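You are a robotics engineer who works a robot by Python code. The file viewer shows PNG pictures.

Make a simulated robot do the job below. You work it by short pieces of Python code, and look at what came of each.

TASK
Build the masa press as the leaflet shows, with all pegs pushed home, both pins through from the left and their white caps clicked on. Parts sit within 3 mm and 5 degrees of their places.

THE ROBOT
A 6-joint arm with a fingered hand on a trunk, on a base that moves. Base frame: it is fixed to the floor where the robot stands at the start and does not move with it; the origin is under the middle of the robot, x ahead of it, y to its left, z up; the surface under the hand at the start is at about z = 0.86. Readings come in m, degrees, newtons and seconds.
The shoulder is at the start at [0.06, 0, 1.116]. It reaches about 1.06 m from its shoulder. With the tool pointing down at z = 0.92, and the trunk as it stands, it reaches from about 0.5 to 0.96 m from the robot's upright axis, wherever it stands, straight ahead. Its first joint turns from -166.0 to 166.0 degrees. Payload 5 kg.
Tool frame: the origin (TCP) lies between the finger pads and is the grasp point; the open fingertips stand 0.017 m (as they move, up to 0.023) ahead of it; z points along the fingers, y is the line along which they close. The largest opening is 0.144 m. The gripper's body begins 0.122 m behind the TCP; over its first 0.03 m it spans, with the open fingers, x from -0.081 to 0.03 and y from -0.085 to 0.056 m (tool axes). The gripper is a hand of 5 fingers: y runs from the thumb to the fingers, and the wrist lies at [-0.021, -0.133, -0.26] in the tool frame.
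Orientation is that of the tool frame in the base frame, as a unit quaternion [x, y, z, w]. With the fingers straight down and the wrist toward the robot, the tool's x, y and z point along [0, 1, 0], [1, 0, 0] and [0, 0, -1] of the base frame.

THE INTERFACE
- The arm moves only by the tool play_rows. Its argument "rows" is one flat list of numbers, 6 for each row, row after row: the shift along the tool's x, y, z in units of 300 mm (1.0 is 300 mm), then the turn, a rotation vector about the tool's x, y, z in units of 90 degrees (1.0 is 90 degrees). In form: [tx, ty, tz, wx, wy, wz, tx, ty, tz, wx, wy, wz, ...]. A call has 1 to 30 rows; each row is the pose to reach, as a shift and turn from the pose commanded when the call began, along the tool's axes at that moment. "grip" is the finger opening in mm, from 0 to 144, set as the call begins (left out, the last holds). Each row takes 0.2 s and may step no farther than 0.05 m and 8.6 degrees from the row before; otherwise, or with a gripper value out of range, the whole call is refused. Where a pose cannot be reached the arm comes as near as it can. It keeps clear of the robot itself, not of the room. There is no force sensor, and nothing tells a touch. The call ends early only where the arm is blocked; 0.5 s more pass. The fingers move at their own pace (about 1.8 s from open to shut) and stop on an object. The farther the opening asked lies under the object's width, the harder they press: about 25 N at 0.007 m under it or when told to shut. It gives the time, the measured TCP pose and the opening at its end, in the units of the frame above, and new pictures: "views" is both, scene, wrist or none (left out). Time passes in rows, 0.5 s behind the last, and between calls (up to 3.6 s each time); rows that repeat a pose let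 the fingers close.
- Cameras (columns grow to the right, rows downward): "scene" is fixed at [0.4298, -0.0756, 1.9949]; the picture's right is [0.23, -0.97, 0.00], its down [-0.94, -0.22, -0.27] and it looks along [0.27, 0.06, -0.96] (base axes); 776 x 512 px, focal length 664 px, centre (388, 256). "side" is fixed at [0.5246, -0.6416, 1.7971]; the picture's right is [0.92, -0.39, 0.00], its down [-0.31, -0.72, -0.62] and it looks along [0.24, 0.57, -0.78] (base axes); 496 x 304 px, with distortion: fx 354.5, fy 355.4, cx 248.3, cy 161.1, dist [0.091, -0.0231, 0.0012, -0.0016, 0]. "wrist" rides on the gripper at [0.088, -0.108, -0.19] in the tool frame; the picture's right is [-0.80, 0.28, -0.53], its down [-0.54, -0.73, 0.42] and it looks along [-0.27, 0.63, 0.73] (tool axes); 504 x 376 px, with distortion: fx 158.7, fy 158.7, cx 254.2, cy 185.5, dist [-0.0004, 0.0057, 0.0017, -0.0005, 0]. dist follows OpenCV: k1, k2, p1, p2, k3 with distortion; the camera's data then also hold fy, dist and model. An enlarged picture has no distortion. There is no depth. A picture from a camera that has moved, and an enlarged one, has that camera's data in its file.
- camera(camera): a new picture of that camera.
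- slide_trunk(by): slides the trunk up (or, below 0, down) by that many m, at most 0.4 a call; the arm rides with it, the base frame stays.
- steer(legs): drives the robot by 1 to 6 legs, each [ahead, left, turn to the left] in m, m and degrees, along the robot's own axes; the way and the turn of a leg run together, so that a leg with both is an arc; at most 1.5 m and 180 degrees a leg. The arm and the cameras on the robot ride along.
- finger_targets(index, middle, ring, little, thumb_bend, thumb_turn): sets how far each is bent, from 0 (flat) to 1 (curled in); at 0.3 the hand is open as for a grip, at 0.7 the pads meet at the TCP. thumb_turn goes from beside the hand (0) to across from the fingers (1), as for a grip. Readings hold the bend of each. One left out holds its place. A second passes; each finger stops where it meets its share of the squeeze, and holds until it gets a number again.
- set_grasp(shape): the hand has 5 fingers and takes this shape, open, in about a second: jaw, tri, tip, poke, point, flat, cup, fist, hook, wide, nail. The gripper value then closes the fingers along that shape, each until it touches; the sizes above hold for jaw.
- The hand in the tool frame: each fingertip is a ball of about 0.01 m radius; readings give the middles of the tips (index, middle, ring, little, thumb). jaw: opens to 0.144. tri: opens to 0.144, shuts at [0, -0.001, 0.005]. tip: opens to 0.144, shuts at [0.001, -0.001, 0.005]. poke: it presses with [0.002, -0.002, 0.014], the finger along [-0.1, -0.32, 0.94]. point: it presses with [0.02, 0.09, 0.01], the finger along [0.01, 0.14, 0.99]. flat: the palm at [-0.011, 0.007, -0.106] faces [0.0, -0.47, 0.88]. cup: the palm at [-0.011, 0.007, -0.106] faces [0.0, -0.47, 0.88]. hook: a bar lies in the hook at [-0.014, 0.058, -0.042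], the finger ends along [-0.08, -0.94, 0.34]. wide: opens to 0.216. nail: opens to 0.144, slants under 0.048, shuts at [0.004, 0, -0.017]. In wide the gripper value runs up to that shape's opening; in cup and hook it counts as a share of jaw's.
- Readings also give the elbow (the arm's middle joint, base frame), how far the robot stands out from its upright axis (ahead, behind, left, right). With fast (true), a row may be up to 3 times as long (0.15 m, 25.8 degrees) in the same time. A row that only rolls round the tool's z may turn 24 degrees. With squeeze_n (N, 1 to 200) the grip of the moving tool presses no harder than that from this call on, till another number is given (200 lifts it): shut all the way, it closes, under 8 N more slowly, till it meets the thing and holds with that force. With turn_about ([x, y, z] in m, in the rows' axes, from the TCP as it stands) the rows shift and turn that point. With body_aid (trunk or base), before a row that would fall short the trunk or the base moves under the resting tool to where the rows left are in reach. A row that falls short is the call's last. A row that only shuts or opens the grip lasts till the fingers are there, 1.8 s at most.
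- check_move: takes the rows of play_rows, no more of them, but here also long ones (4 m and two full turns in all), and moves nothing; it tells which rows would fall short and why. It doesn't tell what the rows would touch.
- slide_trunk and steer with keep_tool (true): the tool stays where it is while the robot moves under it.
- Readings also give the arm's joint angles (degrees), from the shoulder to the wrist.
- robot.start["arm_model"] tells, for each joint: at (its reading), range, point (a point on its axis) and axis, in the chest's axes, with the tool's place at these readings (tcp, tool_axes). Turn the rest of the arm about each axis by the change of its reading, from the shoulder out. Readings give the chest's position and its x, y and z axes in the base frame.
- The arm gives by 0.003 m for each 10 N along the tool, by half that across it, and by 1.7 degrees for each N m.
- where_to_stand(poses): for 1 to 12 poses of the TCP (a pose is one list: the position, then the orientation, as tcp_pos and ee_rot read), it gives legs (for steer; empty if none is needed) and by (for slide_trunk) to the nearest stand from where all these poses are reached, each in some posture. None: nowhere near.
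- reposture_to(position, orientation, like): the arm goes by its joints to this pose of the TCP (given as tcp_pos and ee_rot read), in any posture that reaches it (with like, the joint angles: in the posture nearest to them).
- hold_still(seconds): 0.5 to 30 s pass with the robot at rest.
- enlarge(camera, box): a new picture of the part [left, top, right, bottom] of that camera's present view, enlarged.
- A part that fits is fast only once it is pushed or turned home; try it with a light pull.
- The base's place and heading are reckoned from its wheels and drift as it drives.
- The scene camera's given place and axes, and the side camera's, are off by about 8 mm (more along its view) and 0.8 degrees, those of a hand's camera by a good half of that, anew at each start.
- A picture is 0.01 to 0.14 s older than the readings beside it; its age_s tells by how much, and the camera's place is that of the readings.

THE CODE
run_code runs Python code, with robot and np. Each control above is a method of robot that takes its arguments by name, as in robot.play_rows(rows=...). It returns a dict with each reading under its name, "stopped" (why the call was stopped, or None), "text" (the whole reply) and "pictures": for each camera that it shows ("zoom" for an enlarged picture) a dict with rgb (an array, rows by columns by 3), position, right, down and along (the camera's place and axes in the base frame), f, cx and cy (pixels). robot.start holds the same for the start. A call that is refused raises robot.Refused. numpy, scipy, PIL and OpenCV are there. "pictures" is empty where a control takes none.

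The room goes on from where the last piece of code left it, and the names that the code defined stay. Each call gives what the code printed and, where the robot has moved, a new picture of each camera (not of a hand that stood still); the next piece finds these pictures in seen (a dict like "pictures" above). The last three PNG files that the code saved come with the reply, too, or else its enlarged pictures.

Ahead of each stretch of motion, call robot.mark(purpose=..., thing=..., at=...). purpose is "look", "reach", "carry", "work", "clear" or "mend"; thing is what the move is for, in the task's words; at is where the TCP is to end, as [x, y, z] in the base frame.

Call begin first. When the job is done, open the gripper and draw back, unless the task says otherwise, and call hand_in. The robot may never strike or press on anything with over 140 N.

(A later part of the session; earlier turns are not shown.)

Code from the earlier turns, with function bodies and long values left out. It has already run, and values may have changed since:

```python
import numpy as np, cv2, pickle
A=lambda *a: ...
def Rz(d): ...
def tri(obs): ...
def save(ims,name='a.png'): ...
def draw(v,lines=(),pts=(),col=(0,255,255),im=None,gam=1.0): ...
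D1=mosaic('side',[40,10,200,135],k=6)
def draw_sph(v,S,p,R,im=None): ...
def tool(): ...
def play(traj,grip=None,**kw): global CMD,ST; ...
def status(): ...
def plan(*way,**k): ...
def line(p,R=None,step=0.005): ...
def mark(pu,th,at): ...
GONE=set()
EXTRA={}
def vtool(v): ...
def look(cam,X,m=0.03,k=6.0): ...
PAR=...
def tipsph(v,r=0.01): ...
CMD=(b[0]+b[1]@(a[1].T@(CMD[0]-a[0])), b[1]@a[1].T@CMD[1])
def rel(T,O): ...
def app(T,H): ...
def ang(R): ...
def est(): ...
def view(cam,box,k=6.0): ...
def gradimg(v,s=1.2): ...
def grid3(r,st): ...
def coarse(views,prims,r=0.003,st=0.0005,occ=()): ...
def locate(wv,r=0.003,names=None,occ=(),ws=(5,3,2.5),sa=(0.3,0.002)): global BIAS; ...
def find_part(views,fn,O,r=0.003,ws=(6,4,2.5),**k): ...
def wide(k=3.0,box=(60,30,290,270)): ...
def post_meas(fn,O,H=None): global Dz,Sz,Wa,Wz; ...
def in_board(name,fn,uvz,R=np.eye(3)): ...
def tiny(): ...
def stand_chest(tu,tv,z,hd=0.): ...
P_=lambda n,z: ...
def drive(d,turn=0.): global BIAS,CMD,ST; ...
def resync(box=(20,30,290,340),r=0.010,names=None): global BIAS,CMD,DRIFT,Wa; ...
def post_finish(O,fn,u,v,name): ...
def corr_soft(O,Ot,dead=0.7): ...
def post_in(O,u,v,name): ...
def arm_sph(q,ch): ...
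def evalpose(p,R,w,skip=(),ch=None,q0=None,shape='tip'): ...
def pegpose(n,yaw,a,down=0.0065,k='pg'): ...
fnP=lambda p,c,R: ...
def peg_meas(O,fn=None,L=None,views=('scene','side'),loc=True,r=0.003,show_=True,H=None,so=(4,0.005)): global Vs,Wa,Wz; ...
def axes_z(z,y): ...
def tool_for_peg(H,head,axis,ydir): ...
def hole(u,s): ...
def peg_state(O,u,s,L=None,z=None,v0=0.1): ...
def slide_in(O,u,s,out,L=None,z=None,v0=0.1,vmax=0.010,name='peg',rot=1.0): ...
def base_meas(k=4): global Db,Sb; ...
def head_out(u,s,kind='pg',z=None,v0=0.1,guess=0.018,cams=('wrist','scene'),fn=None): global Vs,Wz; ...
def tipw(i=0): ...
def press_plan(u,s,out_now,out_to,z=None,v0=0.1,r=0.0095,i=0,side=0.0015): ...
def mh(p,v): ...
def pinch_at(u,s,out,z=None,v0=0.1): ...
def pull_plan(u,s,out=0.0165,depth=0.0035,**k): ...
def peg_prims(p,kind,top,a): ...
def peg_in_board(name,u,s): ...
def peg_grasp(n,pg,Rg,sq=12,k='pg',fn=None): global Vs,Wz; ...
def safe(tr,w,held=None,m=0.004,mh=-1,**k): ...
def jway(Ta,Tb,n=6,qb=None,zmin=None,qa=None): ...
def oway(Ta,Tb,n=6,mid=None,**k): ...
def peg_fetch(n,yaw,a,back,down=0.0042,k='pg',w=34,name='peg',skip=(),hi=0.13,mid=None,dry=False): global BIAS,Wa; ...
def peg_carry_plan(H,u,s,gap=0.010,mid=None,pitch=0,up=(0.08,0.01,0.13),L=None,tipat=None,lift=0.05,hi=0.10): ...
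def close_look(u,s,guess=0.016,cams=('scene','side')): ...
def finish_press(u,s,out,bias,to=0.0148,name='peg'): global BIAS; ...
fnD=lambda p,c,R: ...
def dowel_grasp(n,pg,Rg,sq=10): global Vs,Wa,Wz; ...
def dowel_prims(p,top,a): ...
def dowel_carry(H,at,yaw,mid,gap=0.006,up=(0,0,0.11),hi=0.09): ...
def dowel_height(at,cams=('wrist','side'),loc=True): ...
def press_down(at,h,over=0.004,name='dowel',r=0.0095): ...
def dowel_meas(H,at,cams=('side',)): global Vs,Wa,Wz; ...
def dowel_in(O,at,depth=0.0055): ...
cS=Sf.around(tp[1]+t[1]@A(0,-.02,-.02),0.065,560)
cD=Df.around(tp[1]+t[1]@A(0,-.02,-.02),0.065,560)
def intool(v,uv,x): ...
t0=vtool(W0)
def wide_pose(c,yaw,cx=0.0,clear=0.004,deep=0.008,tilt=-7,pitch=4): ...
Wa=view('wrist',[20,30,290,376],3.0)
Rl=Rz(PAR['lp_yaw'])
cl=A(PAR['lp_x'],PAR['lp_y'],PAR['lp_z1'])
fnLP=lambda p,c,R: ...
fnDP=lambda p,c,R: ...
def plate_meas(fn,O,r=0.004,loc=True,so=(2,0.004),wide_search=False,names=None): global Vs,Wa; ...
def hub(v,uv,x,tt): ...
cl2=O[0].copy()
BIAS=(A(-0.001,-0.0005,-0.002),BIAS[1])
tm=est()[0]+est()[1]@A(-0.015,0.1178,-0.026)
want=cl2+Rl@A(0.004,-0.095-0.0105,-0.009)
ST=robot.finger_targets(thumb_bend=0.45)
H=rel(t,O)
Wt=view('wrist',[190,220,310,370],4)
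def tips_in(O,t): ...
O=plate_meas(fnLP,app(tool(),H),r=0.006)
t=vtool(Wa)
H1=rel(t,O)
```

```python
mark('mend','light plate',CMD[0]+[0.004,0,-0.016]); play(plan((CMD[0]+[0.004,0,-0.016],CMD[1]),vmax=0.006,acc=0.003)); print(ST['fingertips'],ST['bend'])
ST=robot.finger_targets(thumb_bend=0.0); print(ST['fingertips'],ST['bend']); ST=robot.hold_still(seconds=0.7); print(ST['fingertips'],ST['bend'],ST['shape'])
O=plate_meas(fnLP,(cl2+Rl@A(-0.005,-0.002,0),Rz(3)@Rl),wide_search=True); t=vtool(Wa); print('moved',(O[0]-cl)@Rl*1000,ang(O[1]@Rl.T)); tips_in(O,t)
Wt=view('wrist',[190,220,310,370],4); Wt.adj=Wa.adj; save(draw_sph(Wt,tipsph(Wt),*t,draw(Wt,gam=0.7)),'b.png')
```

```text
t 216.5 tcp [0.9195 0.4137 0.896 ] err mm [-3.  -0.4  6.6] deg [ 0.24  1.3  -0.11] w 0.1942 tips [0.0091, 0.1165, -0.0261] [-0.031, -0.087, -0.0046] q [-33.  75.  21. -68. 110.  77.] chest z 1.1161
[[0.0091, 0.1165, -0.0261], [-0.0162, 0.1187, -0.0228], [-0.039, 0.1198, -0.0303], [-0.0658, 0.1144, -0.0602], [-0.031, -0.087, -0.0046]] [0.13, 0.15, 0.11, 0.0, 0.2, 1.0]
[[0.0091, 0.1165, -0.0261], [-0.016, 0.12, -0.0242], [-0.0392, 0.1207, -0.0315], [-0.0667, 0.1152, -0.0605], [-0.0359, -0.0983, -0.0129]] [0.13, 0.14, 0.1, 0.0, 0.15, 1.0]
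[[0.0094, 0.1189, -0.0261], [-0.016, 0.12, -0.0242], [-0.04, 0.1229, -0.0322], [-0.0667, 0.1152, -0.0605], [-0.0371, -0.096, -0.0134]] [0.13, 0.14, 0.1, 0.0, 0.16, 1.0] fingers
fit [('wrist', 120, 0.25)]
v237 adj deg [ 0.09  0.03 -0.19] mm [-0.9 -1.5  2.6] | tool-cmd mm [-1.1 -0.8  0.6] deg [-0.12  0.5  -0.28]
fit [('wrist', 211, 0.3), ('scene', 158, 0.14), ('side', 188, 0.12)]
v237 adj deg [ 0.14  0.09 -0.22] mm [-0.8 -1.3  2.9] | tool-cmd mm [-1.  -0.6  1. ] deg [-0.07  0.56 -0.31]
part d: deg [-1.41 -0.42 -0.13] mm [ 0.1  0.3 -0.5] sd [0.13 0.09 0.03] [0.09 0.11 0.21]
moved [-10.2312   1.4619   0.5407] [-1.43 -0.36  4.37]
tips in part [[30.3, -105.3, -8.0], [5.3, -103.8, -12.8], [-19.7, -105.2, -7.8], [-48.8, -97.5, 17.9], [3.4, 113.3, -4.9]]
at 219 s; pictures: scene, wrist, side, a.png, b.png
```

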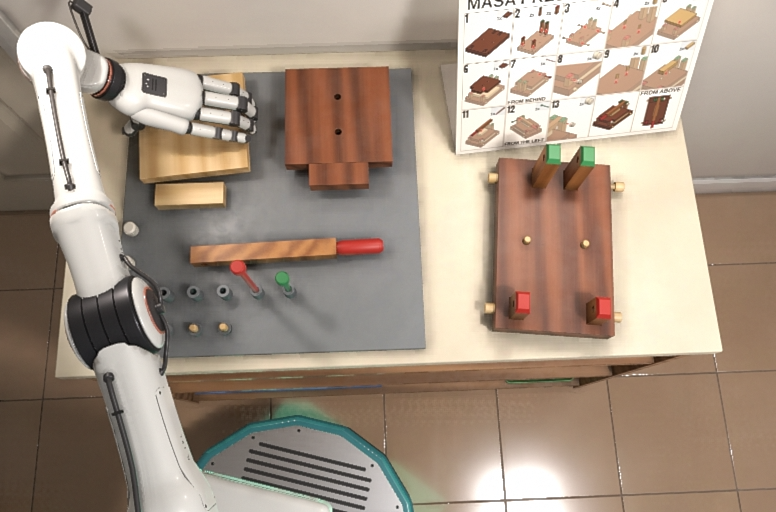

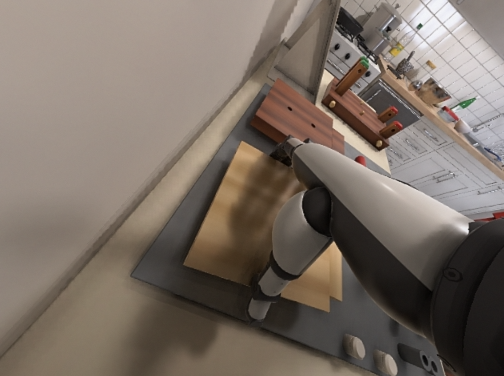

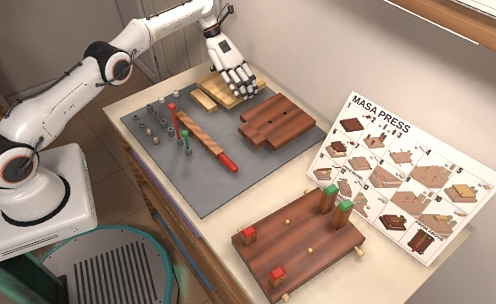

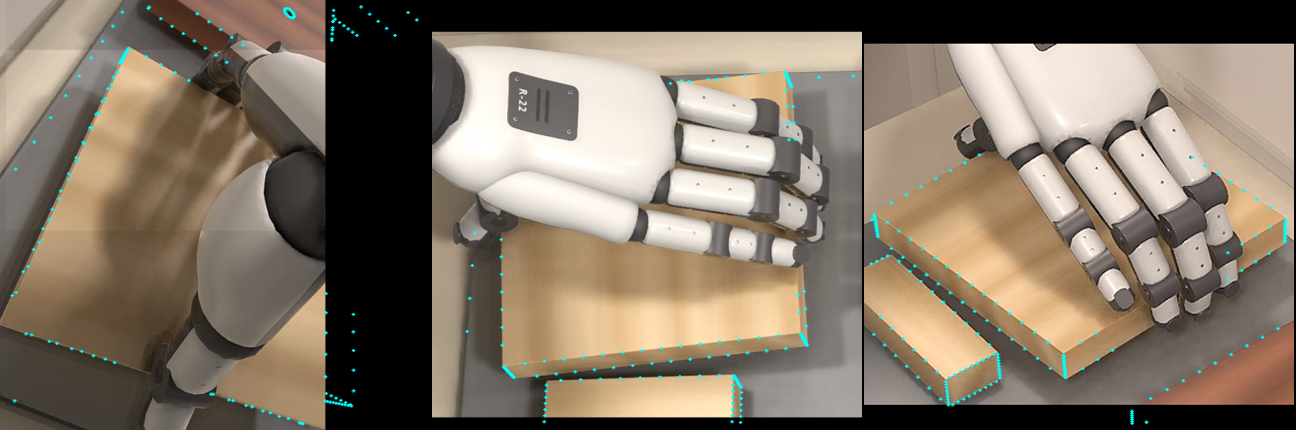

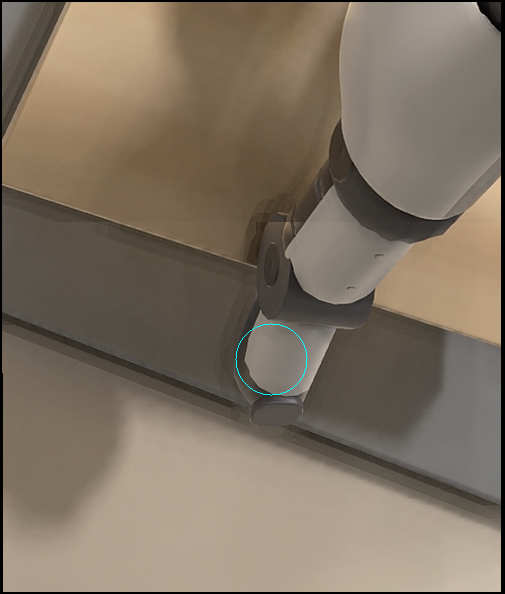

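```python
mark('mend','light plate',CMD[0]+[-0.015,0,0.05]); play([CMD],grip=216); print(ST['shape'],ST['fingertips'])
play(plan((CMD[0]+[-0.003,-0.004,0.02],CMD[1]),(CMD[0]+[-0.02,-0.004,0.055],CMD[1]),vmax=0.02))
ST=robot.finger_targets(index=0,middle=0,ring=0); print(ST['clock'],ST['fingertips'],ST['bend'])
for i in range(3):
    ST=robot.hold_still(seconds=1.0); print(ST['clock'],ST['fingertips'],ST['bend'])
tiny()
```

```text
t 219.6 tcp [0.9206 0.4128 0.8897] err mm [-1.9 -1.3  0.3] deg [-0.04  0.81 -0.26] w 0.2065 tips [0.0094, 0.1189, -0.0261] [-0.0376, -0.1004, -0.0168] q [-33.  74.  24. -67. 107.  80.] chest z 1.1156
wide [[0.0094, 0.1189, -0.0261], [-0.0161, 0.1216, -0.0252], [-0.04, 0.1229, -0.0322], [-0.0667, 0.1152, -0.0605], [-0.0376, -0.1004, -0.0168]]
t 220.9 tcp [0.902  0.41   0.9415] err mm [-0.5 -0.1 -2.9] deg [-0.33  0.3  -0.07] w 0.2151 tips [0.0086, 0.1181, -0.0245] [-0.0005, -0.1198, -0.0236] q [-34.  63.  37. -66. 105.  82.] chest z 1.1155
222.2 [[0.0153, 0.1258, -0.0276], [-0.015, 0.1132, -0.0109], [-0.0444, 0.1183, -0.0199], [-0.0653, 0.1117, -0.0571], [-0.0005, -0.1198, -0.0236]] [0.08, 0.18, 0.13, 0.0, 0.0, 1.0]
223.2 [[0.0158, 0.1357, -0.0333], [-0.0143, 0.1277, -0.0126], [-0.0449, 0.1292, -0.0267], [-0.0653, 0.1117, -0.0571], [-0.0005, -0.1198, -0.0236]] [0.01, 0.12, 0.06, 0.0, 0.0, 1.0]
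224.2 [[0.0168, 0.1362, -0.0353], [-0.0154, 0.1402, -0.0192], [-0.046, 0.1384, -0.0344], [-0.0653, 0.1117, -0.0571], [-0.0005, -0.1198, -0.0236]] [0.0, 0.05, 0.0, 0.0, 0.0, 1.0]
225.2 [[0.0168, 0.1362, -0.0353], [-0.0158, 0.1503, -0.0269], [-0.0459, 0.1386, -0.0342], [-0.0653, 0.1117, -0.0571], [-0.0005, -0.1198, -0.0236]] [0.0, 0.0, 0.0, 0.0, 0.0, 1.0]
at 225 s; pictures: scene, wrist, side
```

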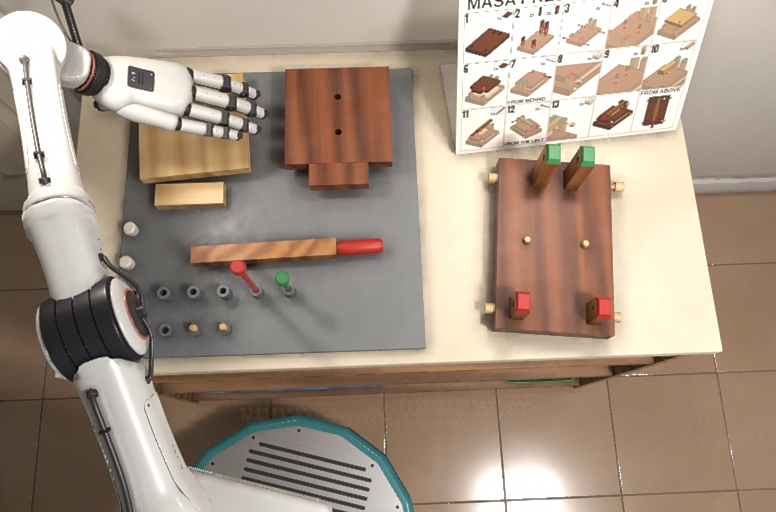

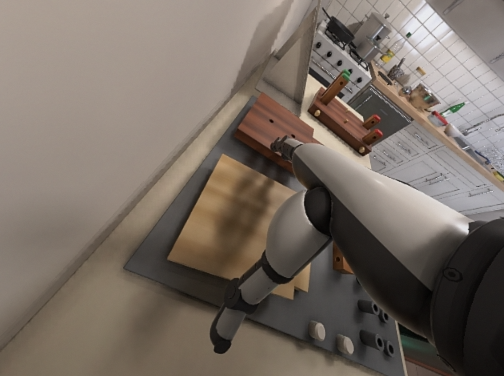

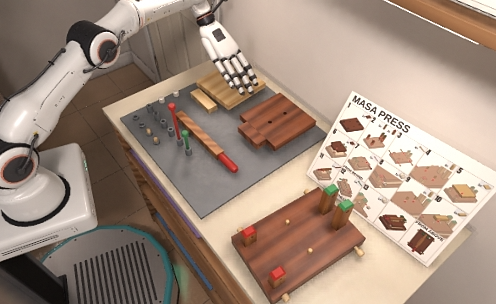

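```python
def curl_step(n=1,tb=0.27):
    global ST
    r=robot.play_rows(rows=[0.]*6*n,grip=216.); ST=robot.finger_targets(thumb_bend=tb,thumb_turn=0.97)
    print(r['clock'],r['fingertips'],r['bend']); print(ST['clock'],ST['fingertips'],ST['bend'])
curl_step(1); ST=robot.hold_still(seconds=1.0); print(ST['clock'],ST['fingertips'],ST['bend'])
def finger_pics():
    global cS,cD,Wt,t
    Wa=view('wrist',[60,60,330,330],3.0); t=locate([Wa],r=0.004); tp=[t[0]+t[1]@A(x) for x in ST['fingertips']]
    Sf=look('scene',tp[:4]+[tp[0]+t[1]@A(0,-.06,-.07)],0.02); Df=look('side',tp[:4]+[tp[0]+t[1]@A(0,-.06,-.07)],0.02); Wt=view('wrist',[190,200,310,350],4)
    cS=Sf.around(tp[1]+t[1]@A(0,-.025,-.02),0.06,480); cD=Df.around(tp[1]+t[1]@A(0,-.025,-.02),0.06,480)
    save([draw_sph(v,tipsph(v),*t) for v in (cS,cD,Wt)],'a.png')
PAR.update(lp_x=O[0][0],lp_y=O[0][1],lp_yaw=PAR['lp_yaw']+4.37); finger_pics()
```

```text
225.9 [[0.0096, 0.1171, -0.0253], [-0.0163, 0.1168, -0.0224], [-0.0387, 0.1187, -0.0277], [-0.0661, 0.1095, -0.0533], [0.0, -0.1206, -0.0242]] [0.14, 0.16, 0.12, 0.0, 0.0, 1.0]
226.9 [[0.0092, 0.1177, -0.025], [-0.0157, 0.1188, -0.0237], [-0.0389, 0.1173, -0.0289], [-0.0661, 0.1095, -0.0533], [0.0064, -0.0872, 0.0006]] [0.14, 0.15, 0.12, 0.0, 0.25, 0.98]
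227.9 [[0.0092, 0.1177, -0.025], [-0.0157, 0.1188, -0.0237], [-0.0389, 0.1173, -0.0289], [-0.0661, 0.1095, -0.0533], [0.007, -0.0872, 0.0021]] [0.14, 0.15, 0.12, 0.0, 0.27, 0.97]
fit [('wrist', 258, 0.25)]
v241 adj deg [-0.34 -0.03  0.15] mm [ 0.6  0.5 -2.6] | tool-cmd mm [-0.5 -0.3 -2. ] deg [-0.46  0.47 -0.13]
at 228 s; pictures: scene, wrist, side, a.png
```

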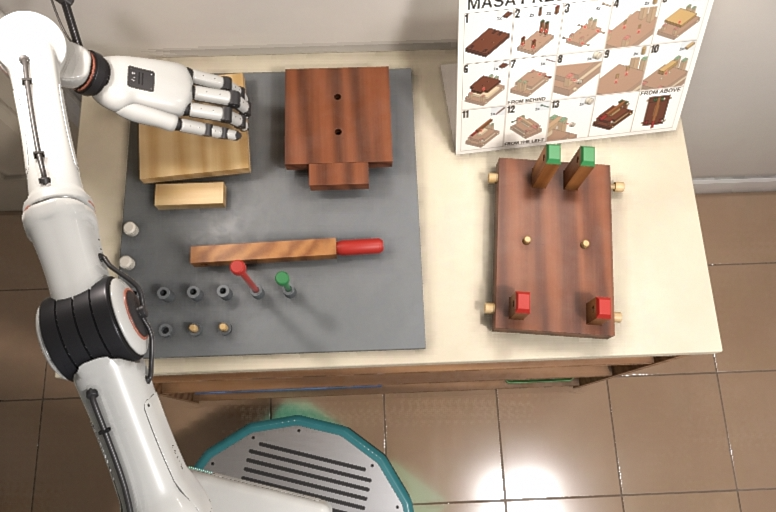

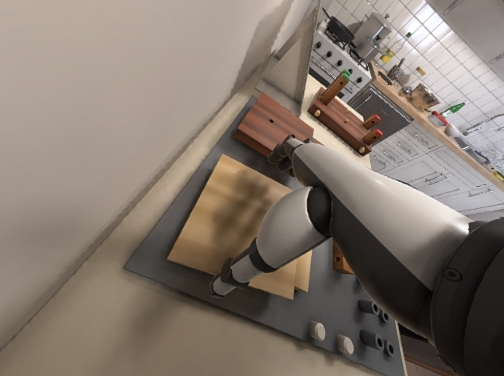

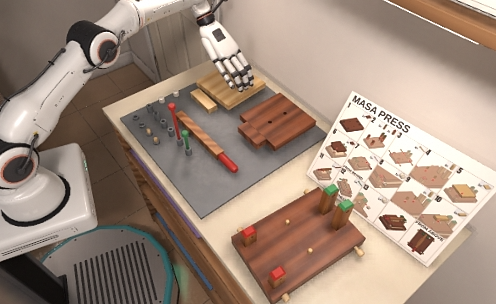

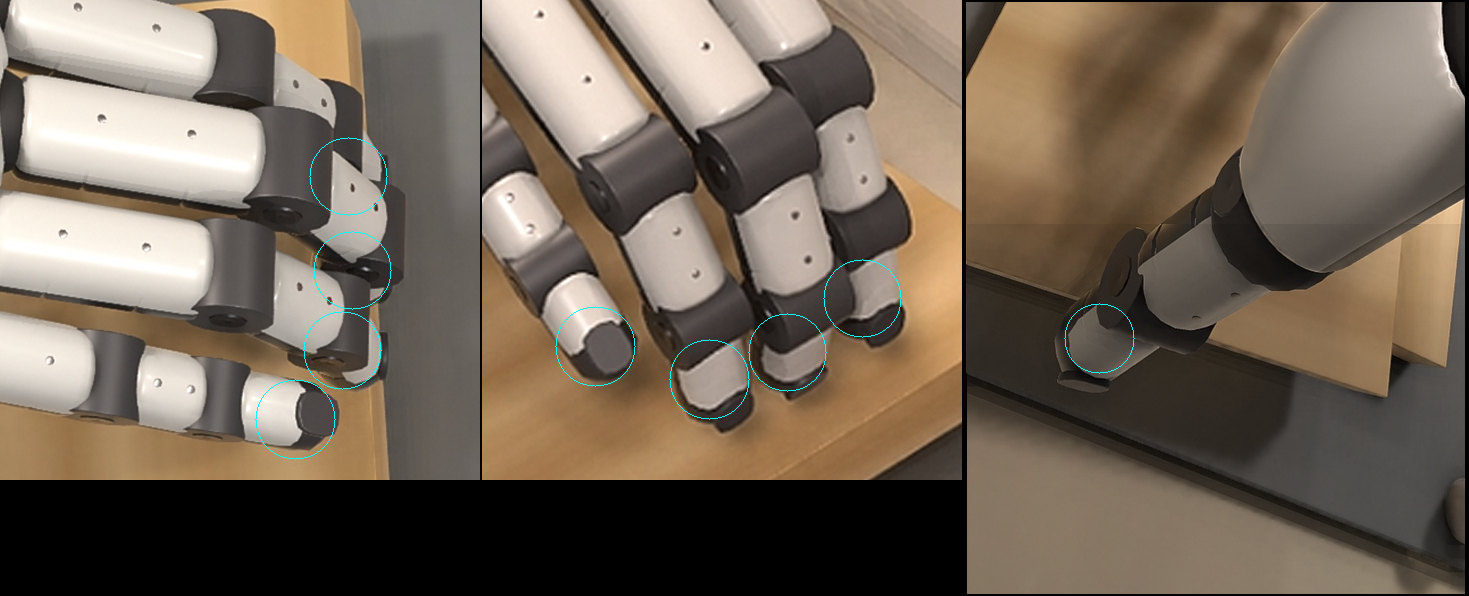

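```python
r1=robot.finger_targets(middle=0,ring=0); r2=robot.finger_targets(index=0,middle=0,ring=0); ST=robot.finger_targets(thumb_bend=0.29,thumb_turn=0.98)
for r in (r1,r2,ST): print(r['clock'],r['fingertips'],r['bend'])
ST=robot.hold_still(seconds=0.5); print(ST['clock'],ST['fingertips'],ST['bend']); finger_pics()
```

```text
229.2 [[0.0092, 0.1177, -0.025], [-0.0145, 0.1124, -0.01], [-0.0436, 0.1188, -0.021], [-0.0661, 0.1095, -0.0533], [0.007, -0.0872, 0.0021]] [0.14, 0.18, 0.13, 0.0, 0.27, 0.97]
230.5 [[0.015, 0.1257, -0.0267], [-0.0155, 0.1306, -0.0137], [-0.0462, 0.1342, -0.029], [-0.0661, 0.1095, -0.0533], [0.007, -0.0872, 0.0021]] [0.09, 0.1, 0.03, 0.0, 0.28, 0.97]
231.8 [[0.0156, 0.1358, -0.0354], [-0.0155, 0.1476, -0.0252], [-0.0465, 0.1391, -0.0337], [-0.0661, 0.1095, -0.0533], [0.0052, -0.085, 0.0023]] [0.0, 0.02, 0.0, 0.0, 0.29, 0.98]
232.3 [[0.0156, 0.1358, -0.0354], [-0.0148, 0.1496, -0.0272], [-0.0465, 0.1391, -0.0337], [-0.0661, 0.1095, -0.0533], [0.0052, -0.085, 0.0023]] [0.0, 0.0, 0.0, 0.0, 0.29, 0.98]
fit [('wrist', 259, 0.24)]
v245 adj deg [-0.02 -0.02  0.01] mm [-0.1  0.  -0.1] | tool-cmd mm [-0.6 -0.3 -2.1] deg [-0.47  0.46 -0.12]
at 232 s; pictures: scene, wrist, side, a.png
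```

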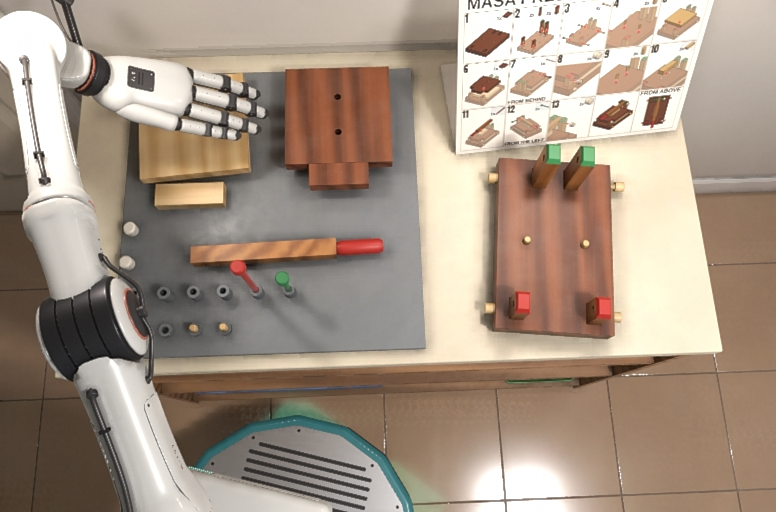

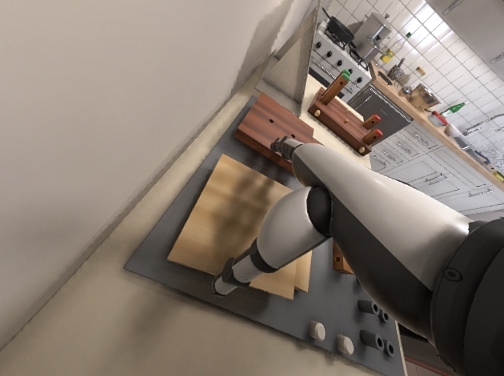

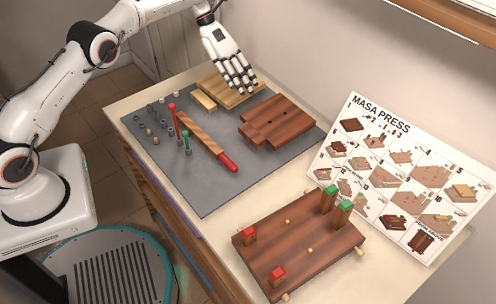

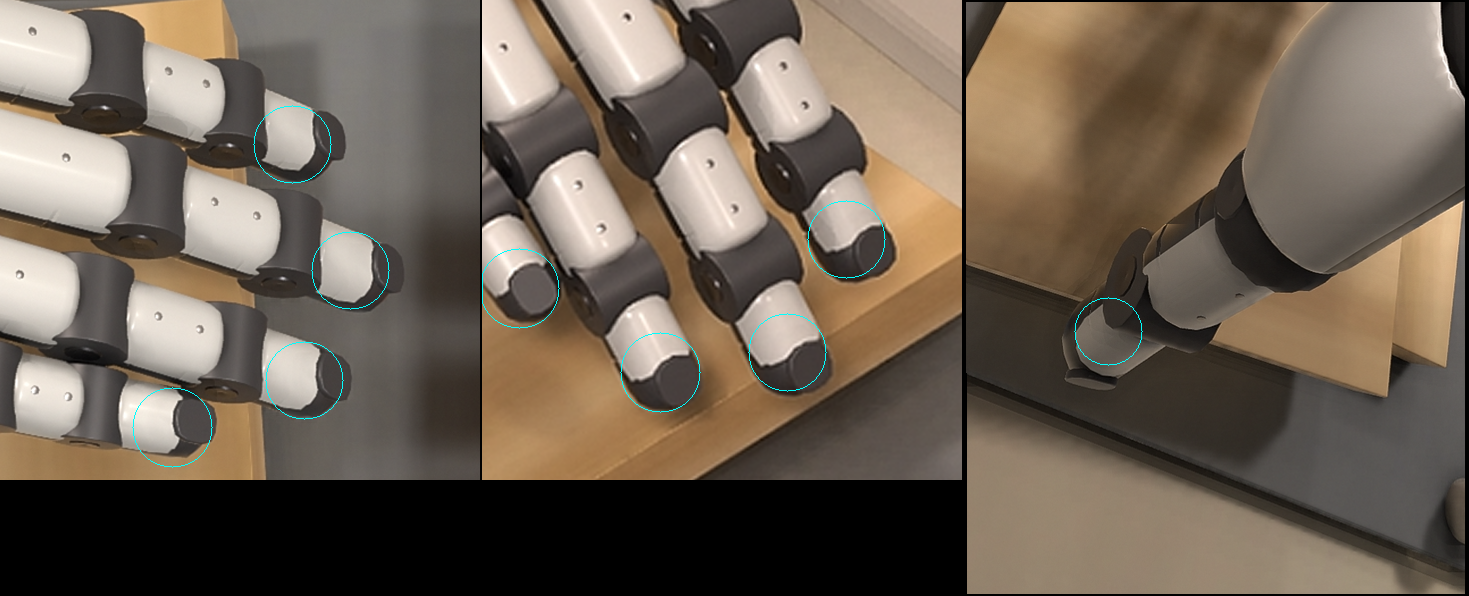

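```python
tt=t
for nm,sp,dp_,x in (('idx PIP',(103,113),(703-482,45),0.003),('idx DIP',(233,153),(785-482,183),0.004),('mid PIP',(140,247),(627-482,128),-0.026),('mid DIP',(280,285),(710-482,287),-0.026),('ring PIP',(95,353),(505-482,160),-0.053),('ring DIP',(222,390),(582-482,303),-0.055)):
    X,e=tri([(cS,sp),(cD,dp_)]); print(nm,(X-tt[0])@tt[1],e)
tp=[tt[0]+tt[1]@A(x) for x in ST['fingertips']]
Sh=look('scene',[tt[0]+tt[1]@A(x,y,z) for x in(-.07,.02) for y in(-.1,.15) for z in(-.1,0)],0.01,k=5); Dh=look('side',[tt[0]+tt[1]@A(x,y,z) for x in(-.07,.02) for y in(-.1,.15) for z in(-.1,0)],0.01)
save([Sh,Dh],'a.png'); print(Sh.rgb.shape)
```

```text
idx PIP [ 0.004   0.0959 -0.0801] [0.15, 0.15]
idx DIP [ 0.0064  0.1233 -0.0517] [0.17, 0.17]
mid PIP [-0.0284  0.1053 -0.0791] [1.16, 1.16]
mid DIP [-0.0263  0.1345 -0.0463] [0.05, 0.05]
ring PIP [-0.057   0.095  -0.0801] [0.04, 0.04]
ring DIP [-0.0555  0.121  -0.0503] [0.27, 0.27]
(511, 891, 3)
at 232 s; pictures: a.png
```

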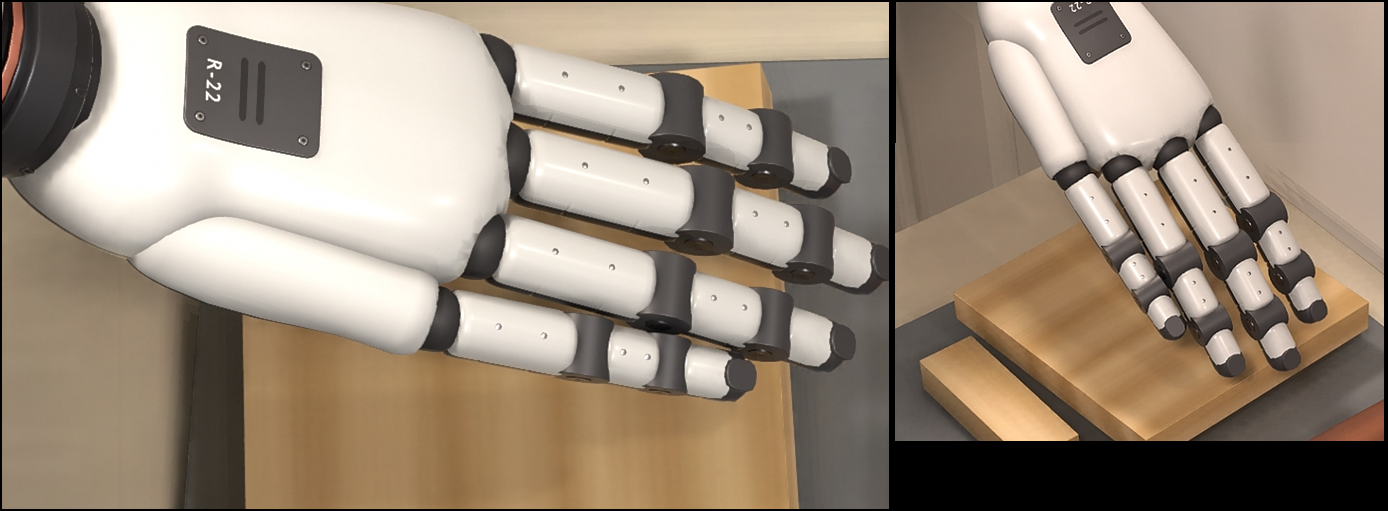

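```python
ST=robot.finger_targets(index=0.07,middle=0.10,ring=0.075,thumb_bend=0.31,thumb_turn=0.98); print(ST['fingertips'],ST['bend'])
ST=robot.hold_still(seconds=0.5); print(ST['fingertips'],ST['bend']); finger_pics()
```

```text
[[0.0149, 0.1278, -0.0254], [-0.015, 0.1313, -0.0106], [-0.0431, 0.1278, -0.0231], [-0.0661, 0.1095, -0.0533], [0.0049, -0.0807, 0.0024]] [0.05, 0.1, 0.07, 0.0, 0.28, 0.99]
[[0.0154, 0.129, -0.0256], [-0.015, 0.1313, -0.0106], [-0.0431, 0.1278, -0.0231], [-0.0661, 0.1095, -0.0533], [0.005, -0.082, 0.0037]] [0.04, 0.1, 0.07, 0.0, 0.28, 0.99]
fit [('wrist', 257, 0.22)]
v251 adj deg [ 0.  0. -0.] mm [ 0. -0. -0.] | tool-cmd mm [-0.6 -0.3 -2.1] deg [-0.47  0.46 -0.12]
at 234 s; pictures: scene, wrist, side, a.png
```

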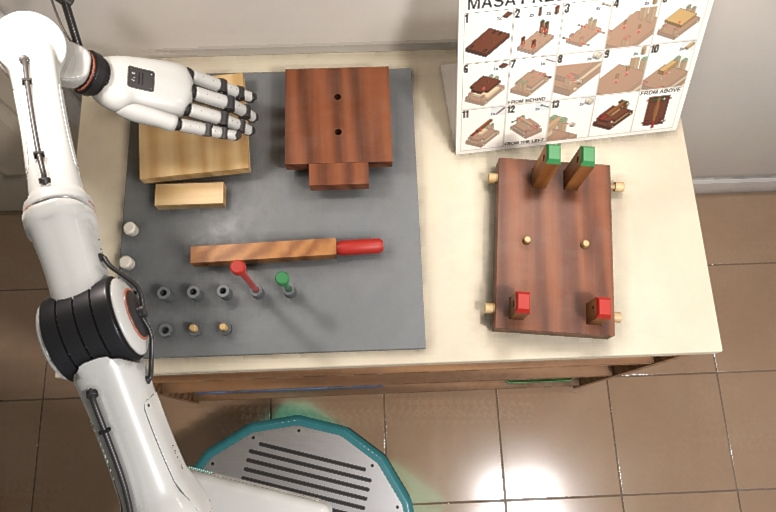

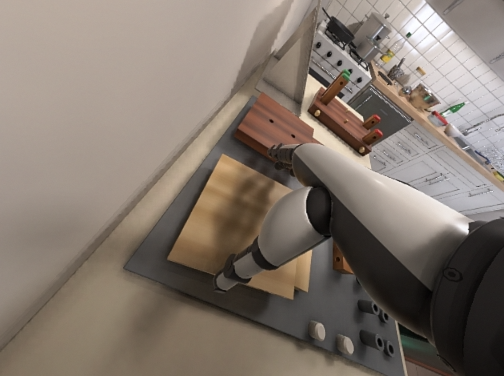

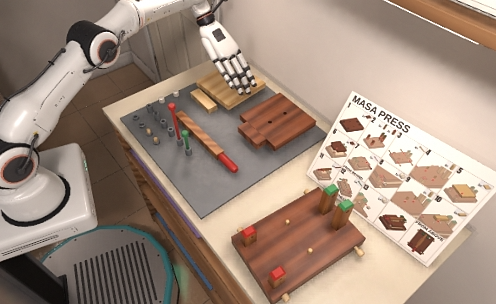

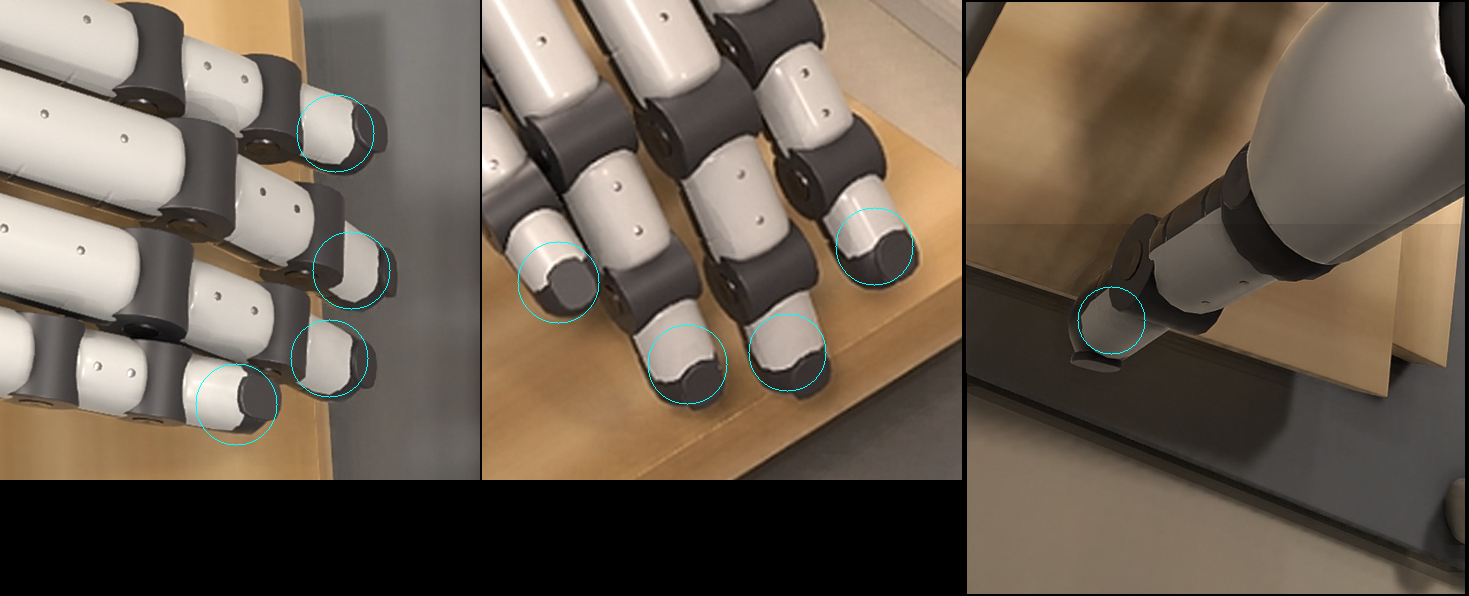

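```python
import glob, os
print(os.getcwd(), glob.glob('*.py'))
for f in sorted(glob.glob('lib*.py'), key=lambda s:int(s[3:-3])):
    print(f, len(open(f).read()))
print(PAR)
print(GONE, EXTRA.keys() if hasattr(EXTRA,'keys') else EXTRA)
status()
for c in ['scene','side','wrist']:
    r=robot.camera(camera=c)
    from PIL import Image
    Image.fromarray(r['pictures'][c]['rgb']).save(f'now_{c}.png')
```

```text
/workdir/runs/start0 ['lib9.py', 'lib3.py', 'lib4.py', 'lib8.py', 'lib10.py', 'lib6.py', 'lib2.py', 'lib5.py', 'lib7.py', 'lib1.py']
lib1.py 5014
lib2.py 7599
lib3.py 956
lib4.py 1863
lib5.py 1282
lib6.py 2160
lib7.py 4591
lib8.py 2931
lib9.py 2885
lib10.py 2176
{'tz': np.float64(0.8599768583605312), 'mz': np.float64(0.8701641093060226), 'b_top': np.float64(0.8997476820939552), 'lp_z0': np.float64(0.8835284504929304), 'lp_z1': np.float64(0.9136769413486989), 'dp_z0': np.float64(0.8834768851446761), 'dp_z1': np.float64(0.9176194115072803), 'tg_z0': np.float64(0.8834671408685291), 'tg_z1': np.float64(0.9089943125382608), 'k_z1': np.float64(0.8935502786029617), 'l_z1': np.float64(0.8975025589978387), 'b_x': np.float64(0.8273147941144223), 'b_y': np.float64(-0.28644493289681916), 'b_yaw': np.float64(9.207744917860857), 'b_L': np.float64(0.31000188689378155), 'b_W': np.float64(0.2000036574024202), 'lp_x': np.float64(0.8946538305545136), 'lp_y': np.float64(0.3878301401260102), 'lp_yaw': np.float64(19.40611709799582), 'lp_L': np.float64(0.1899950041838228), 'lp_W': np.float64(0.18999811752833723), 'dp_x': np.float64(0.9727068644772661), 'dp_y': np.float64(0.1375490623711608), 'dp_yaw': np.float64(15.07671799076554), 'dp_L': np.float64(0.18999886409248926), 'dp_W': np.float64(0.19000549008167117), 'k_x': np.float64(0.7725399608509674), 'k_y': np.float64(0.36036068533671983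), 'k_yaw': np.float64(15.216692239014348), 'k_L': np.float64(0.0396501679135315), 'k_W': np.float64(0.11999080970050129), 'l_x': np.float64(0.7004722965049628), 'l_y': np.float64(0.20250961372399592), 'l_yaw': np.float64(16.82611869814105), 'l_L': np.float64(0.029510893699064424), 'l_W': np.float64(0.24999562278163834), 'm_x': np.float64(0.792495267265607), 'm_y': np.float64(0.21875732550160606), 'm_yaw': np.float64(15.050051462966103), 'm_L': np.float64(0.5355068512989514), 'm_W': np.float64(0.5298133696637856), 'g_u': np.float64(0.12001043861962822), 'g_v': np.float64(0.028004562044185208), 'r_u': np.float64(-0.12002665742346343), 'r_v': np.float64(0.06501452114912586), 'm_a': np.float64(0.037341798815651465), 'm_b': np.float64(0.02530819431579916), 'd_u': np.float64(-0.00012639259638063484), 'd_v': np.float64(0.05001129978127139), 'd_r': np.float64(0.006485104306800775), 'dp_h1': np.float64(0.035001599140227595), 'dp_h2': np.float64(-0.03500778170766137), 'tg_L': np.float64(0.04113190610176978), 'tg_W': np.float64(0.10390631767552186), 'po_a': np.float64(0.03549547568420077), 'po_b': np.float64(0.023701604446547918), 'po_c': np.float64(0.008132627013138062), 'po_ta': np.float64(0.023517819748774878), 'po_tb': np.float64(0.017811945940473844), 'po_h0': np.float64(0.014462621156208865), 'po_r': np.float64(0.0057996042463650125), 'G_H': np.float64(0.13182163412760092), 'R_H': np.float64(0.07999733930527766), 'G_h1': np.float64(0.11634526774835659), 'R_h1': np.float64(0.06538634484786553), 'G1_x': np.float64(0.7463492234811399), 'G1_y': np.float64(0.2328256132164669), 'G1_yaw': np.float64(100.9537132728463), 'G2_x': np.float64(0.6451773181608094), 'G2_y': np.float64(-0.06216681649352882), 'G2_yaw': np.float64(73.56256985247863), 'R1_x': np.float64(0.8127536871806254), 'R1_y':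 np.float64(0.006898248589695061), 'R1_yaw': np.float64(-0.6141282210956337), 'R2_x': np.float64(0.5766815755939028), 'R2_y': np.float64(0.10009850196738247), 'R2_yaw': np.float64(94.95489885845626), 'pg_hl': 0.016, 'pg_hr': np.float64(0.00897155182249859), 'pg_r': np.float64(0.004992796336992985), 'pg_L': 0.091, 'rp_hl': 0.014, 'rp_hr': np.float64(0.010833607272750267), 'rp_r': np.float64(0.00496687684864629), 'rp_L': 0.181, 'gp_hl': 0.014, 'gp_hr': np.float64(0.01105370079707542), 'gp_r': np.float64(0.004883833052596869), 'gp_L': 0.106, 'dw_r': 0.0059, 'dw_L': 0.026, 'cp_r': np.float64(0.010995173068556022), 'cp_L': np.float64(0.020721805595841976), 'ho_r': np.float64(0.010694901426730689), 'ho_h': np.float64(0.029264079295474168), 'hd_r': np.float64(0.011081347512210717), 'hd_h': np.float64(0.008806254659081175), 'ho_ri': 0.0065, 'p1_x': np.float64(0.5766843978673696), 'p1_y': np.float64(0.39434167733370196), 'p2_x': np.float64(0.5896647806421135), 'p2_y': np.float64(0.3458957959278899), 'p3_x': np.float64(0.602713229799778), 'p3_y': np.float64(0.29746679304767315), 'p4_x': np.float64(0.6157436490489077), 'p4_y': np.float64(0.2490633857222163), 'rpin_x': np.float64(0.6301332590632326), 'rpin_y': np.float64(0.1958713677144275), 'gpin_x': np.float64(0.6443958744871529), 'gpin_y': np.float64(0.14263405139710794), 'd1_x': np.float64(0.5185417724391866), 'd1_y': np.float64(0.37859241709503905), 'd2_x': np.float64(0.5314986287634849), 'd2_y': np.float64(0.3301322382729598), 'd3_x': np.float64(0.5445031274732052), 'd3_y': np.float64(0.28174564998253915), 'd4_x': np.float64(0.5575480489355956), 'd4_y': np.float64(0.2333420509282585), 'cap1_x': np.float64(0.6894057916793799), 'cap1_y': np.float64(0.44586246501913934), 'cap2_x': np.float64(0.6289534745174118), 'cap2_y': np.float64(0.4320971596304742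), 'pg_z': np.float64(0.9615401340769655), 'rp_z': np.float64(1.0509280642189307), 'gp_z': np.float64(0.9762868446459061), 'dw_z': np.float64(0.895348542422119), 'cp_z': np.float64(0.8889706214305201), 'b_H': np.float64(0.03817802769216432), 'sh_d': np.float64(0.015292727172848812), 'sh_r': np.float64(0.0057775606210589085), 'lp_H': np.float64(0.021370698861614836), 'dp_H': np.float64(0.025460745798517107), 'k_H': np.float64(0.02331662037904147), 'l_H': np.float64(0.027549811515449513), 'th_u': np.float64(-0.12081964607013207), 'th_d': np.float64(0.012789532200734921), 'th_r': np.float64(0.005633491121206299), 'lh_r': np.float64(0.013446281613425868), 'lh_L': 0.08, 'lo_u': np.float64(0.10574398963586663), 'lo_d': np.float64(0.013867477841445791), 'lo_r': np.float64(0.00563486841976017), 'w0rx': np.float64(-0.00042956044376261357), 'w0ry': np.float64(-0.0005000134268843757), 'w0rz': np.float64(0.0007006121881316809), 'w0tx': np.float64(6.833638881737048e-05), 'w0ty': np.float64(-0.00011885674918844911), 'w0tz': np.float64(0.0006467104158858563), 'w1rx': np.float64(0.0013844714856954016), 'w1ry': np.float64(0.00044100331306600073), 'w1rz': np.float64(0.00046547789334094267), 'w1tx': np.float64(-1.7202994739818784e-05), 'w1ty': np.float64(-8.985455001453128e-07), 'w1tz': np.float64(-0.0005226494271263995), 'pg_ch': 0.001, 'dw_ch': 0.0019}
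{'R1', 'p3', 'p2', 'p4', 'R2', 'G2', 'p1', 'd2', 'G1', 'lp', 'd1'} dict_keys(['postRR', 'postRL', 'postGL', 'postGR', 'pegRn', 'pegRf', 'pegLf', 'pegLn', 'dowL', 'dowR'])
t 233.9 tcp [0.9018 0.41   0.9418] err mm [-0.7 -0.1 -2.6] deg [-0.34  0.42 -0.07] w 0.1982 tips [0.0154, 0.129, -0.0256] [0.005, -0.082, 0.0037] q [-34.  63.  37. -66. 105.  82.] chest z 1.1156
at 234 s; pictures: now_scene.png, now_side.png, now_wrist.png
```

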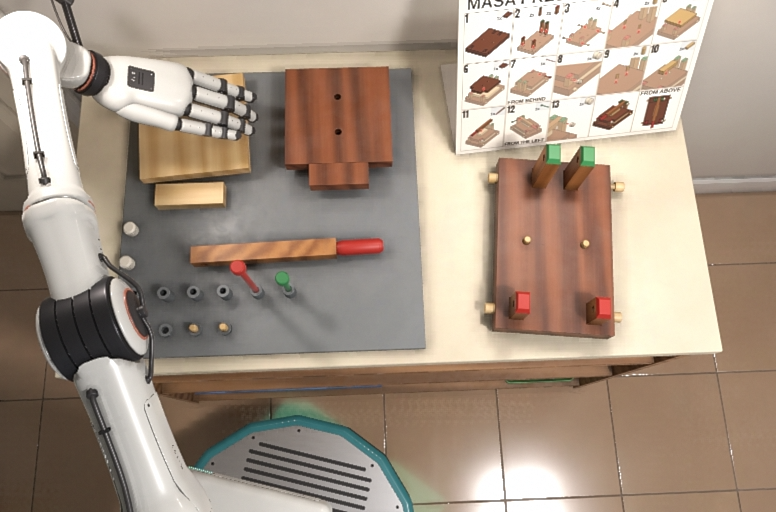

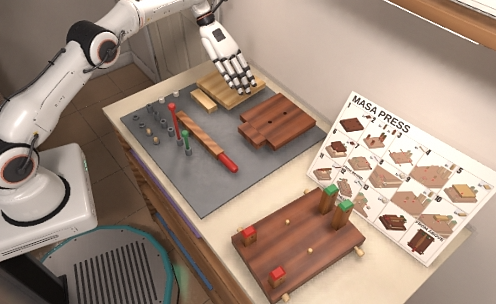

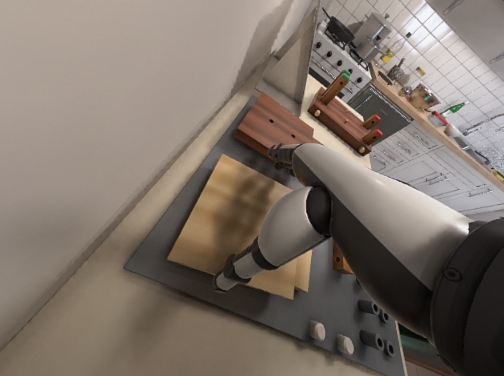

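```python
import types
names=[(k,v) for k,v in list(globals().items()) if isinstance(v,types.FunctionType)]
v1=view('scene',[630,0,715,60],6); v2=view('scene',[458,60,520,110],6)
v3=view('side',[425,160,496,235],6)
save([v1.rgb,v2.rgb,v3.rgb],'a.png')
import inspect
print(ST.keys())
print({k:ST[k] for k in ST if k not in ('text','pictures')})
print(ST['text'])
```

```text
dict_keys(['stopped', 'text', 'clock', 'tcp_pos', 'ee_rot', 'width', 'shape', 'bend', 'fingertips', 'joint angles', 'elbow', 'trunk travel left (down, up)', 'robot x, y, heading', 'stands out', 'chest position', 'chest axes', 'pictures'])
{'stopped': None, 'clock': 233.9, 'tcp_pos': [0.9019, 0.4096, 0.9418], 'ee_rot': [0.99, 0.128, 0.052, -0.04], 'width': 0.1982, 'shape': 'fingers', 'bend': [0.04, 0.1, 0.07, 0.0, 0.28, 0.99], 'fingertips': [[0.0154, 0.129, -0.0256], [-0.015, 0.1313, -0.0106], [-0.0431, 0.1278, -0.0231], [-0.0661, 0.1095, -0.0533], [0.005, -0.082, 0.0037]], 'joint angles': [-34.0, 63.2, 0.0, 36.8, -66.4, 105.3, 82.1], 'elbow': [0.4815, 0.2757, 1.241], 'trunk travel left (down, up)': [-0.525, 0.065], 'robot x, y, heading': [0.1433, 0.091, -0.0], 'stands out': [0.816, 0.319, 0.477, 0.319], 'chest position': [0.1459, 0.0914, 1.1156], 'chest axes': [[1.0, 0.0006, -0.0016], [-0.0006, 1.0, -0.0016], [0.0016, 0.0016, 1.0]]}
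clock: 233.9
tcp_pos: [0.9019, 0.4096, 0.9418]
ee_rot: [0.99, 0.128, 0.052, -0.04]
width: 0.1982
shape: fingers
bend: [0.04, 0.1, 0.07, 0.0, 0.28, 0.99]
fingertips: [[0.0154, 0.129, -0.0256], [-0.015, 0.1313, -0.0106], [-0.0431, 0.1278, -0.0231], [-0.0661, 0.1095, -0.0533], [0.005, -0.082, 0.0037]]
joint angles: [-34.0, 63.2, 0.0, 36.8, -66.4, 105.3, 82.1]
elbow: [0.4815, 0.2757, 1.241]
trunk travel left (down, up): [-0.525, 0.065]
robot x, y, heading: [0.1433, 0.091, -0.0]
stands out: [0.816, 0.319, 0.477, 0.319]
chest position: [0.1459, 0.0914, 1.1156]
chest axes: [[1.0, 0.0006, -0.0016], [-0.0006, 1.0, -0.0016], [0.0016, 0.0016, 1.0]]
at 234 s; pictures: none, as the robot has not moved
```

View /workdir/runs/start0/a.png

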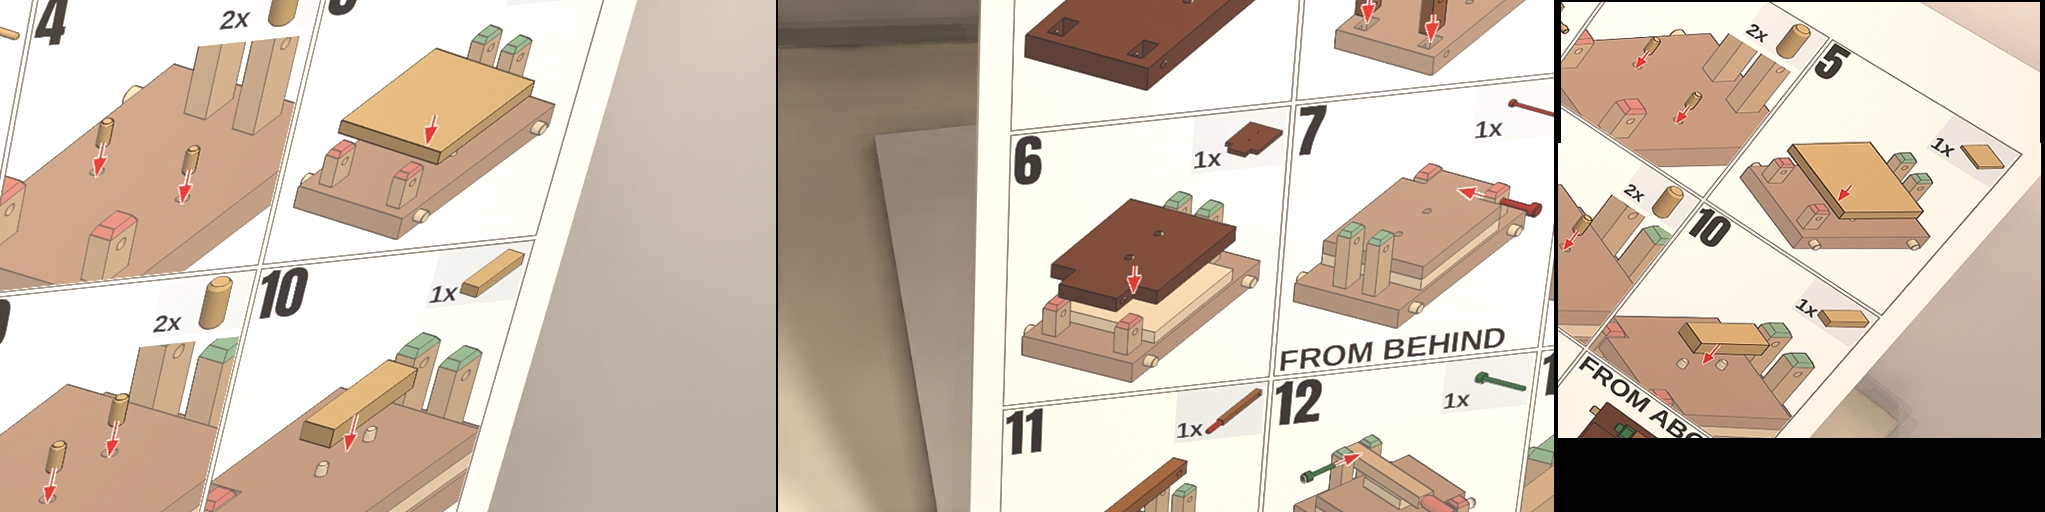

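```python
O=(A(PAR['lp_x'],PAR['lp_y'],PAR['lp_z1']),Rz(PAR['lp_yaw']))
O=plate_meas(fnLP,O); print(O[0],ang(O[1]))
import shutil; shutil.copy('a.png','b.png')
finger_pics(); tips_in(O,t)
print(cS.rgb.shape,cD.rgb.shape,Wt.rgb.shape)
```

```text
fit [('wrist', 256, 0.28)]
v258 adj deg [ 0.01  0.03 -0.  ] mm [ 0.  -0.1 -0.1] | tool-cmd mm [-0.6 -0.4 -2.2] deg [-0.46  0.48 -0.12]
fit [('wrist', 323, 0.27), ('scene', 179, 0.2), ('side', 213, 0.16)]
v258 adj deg [0.01 0.   0.  ] mm [-0.  -0.1 -0.1] | tool-cmd mm [-0.6 -0.5 -2.2] deg [-0.46  0.46 -0.12]
part d: deg [ 0.11 -0.06  0.18] mm [ 0.5  0.3 -0.1] sd [0.12 0.09 0.04] [0.07 0.08 0.16]
[0.8945 0.3875 0.9136] [ 0.1  -0.08 19.58]
fit [('wrist', 259, 0.23)]
v261 adj deg [-0.01 -0.02  0.  ] mm [-0.   0.1  0.1] | tool-cmd mm [-0.6 -0.3 -2.1] deg [-0.47  0.46 -0.12]
tips in part [[16.2, -112.5, 47.8], [-12.4, -111.3, 29.4], [-41.3, -106.0, 38.9], [-66.1, -87.4, 67.5], [26.6, 99.8, 30.7]]
(480, 480, 3) (480, 480, 3) (596, 503, 3)
at 234 s; pictures: b.png, a.png
```

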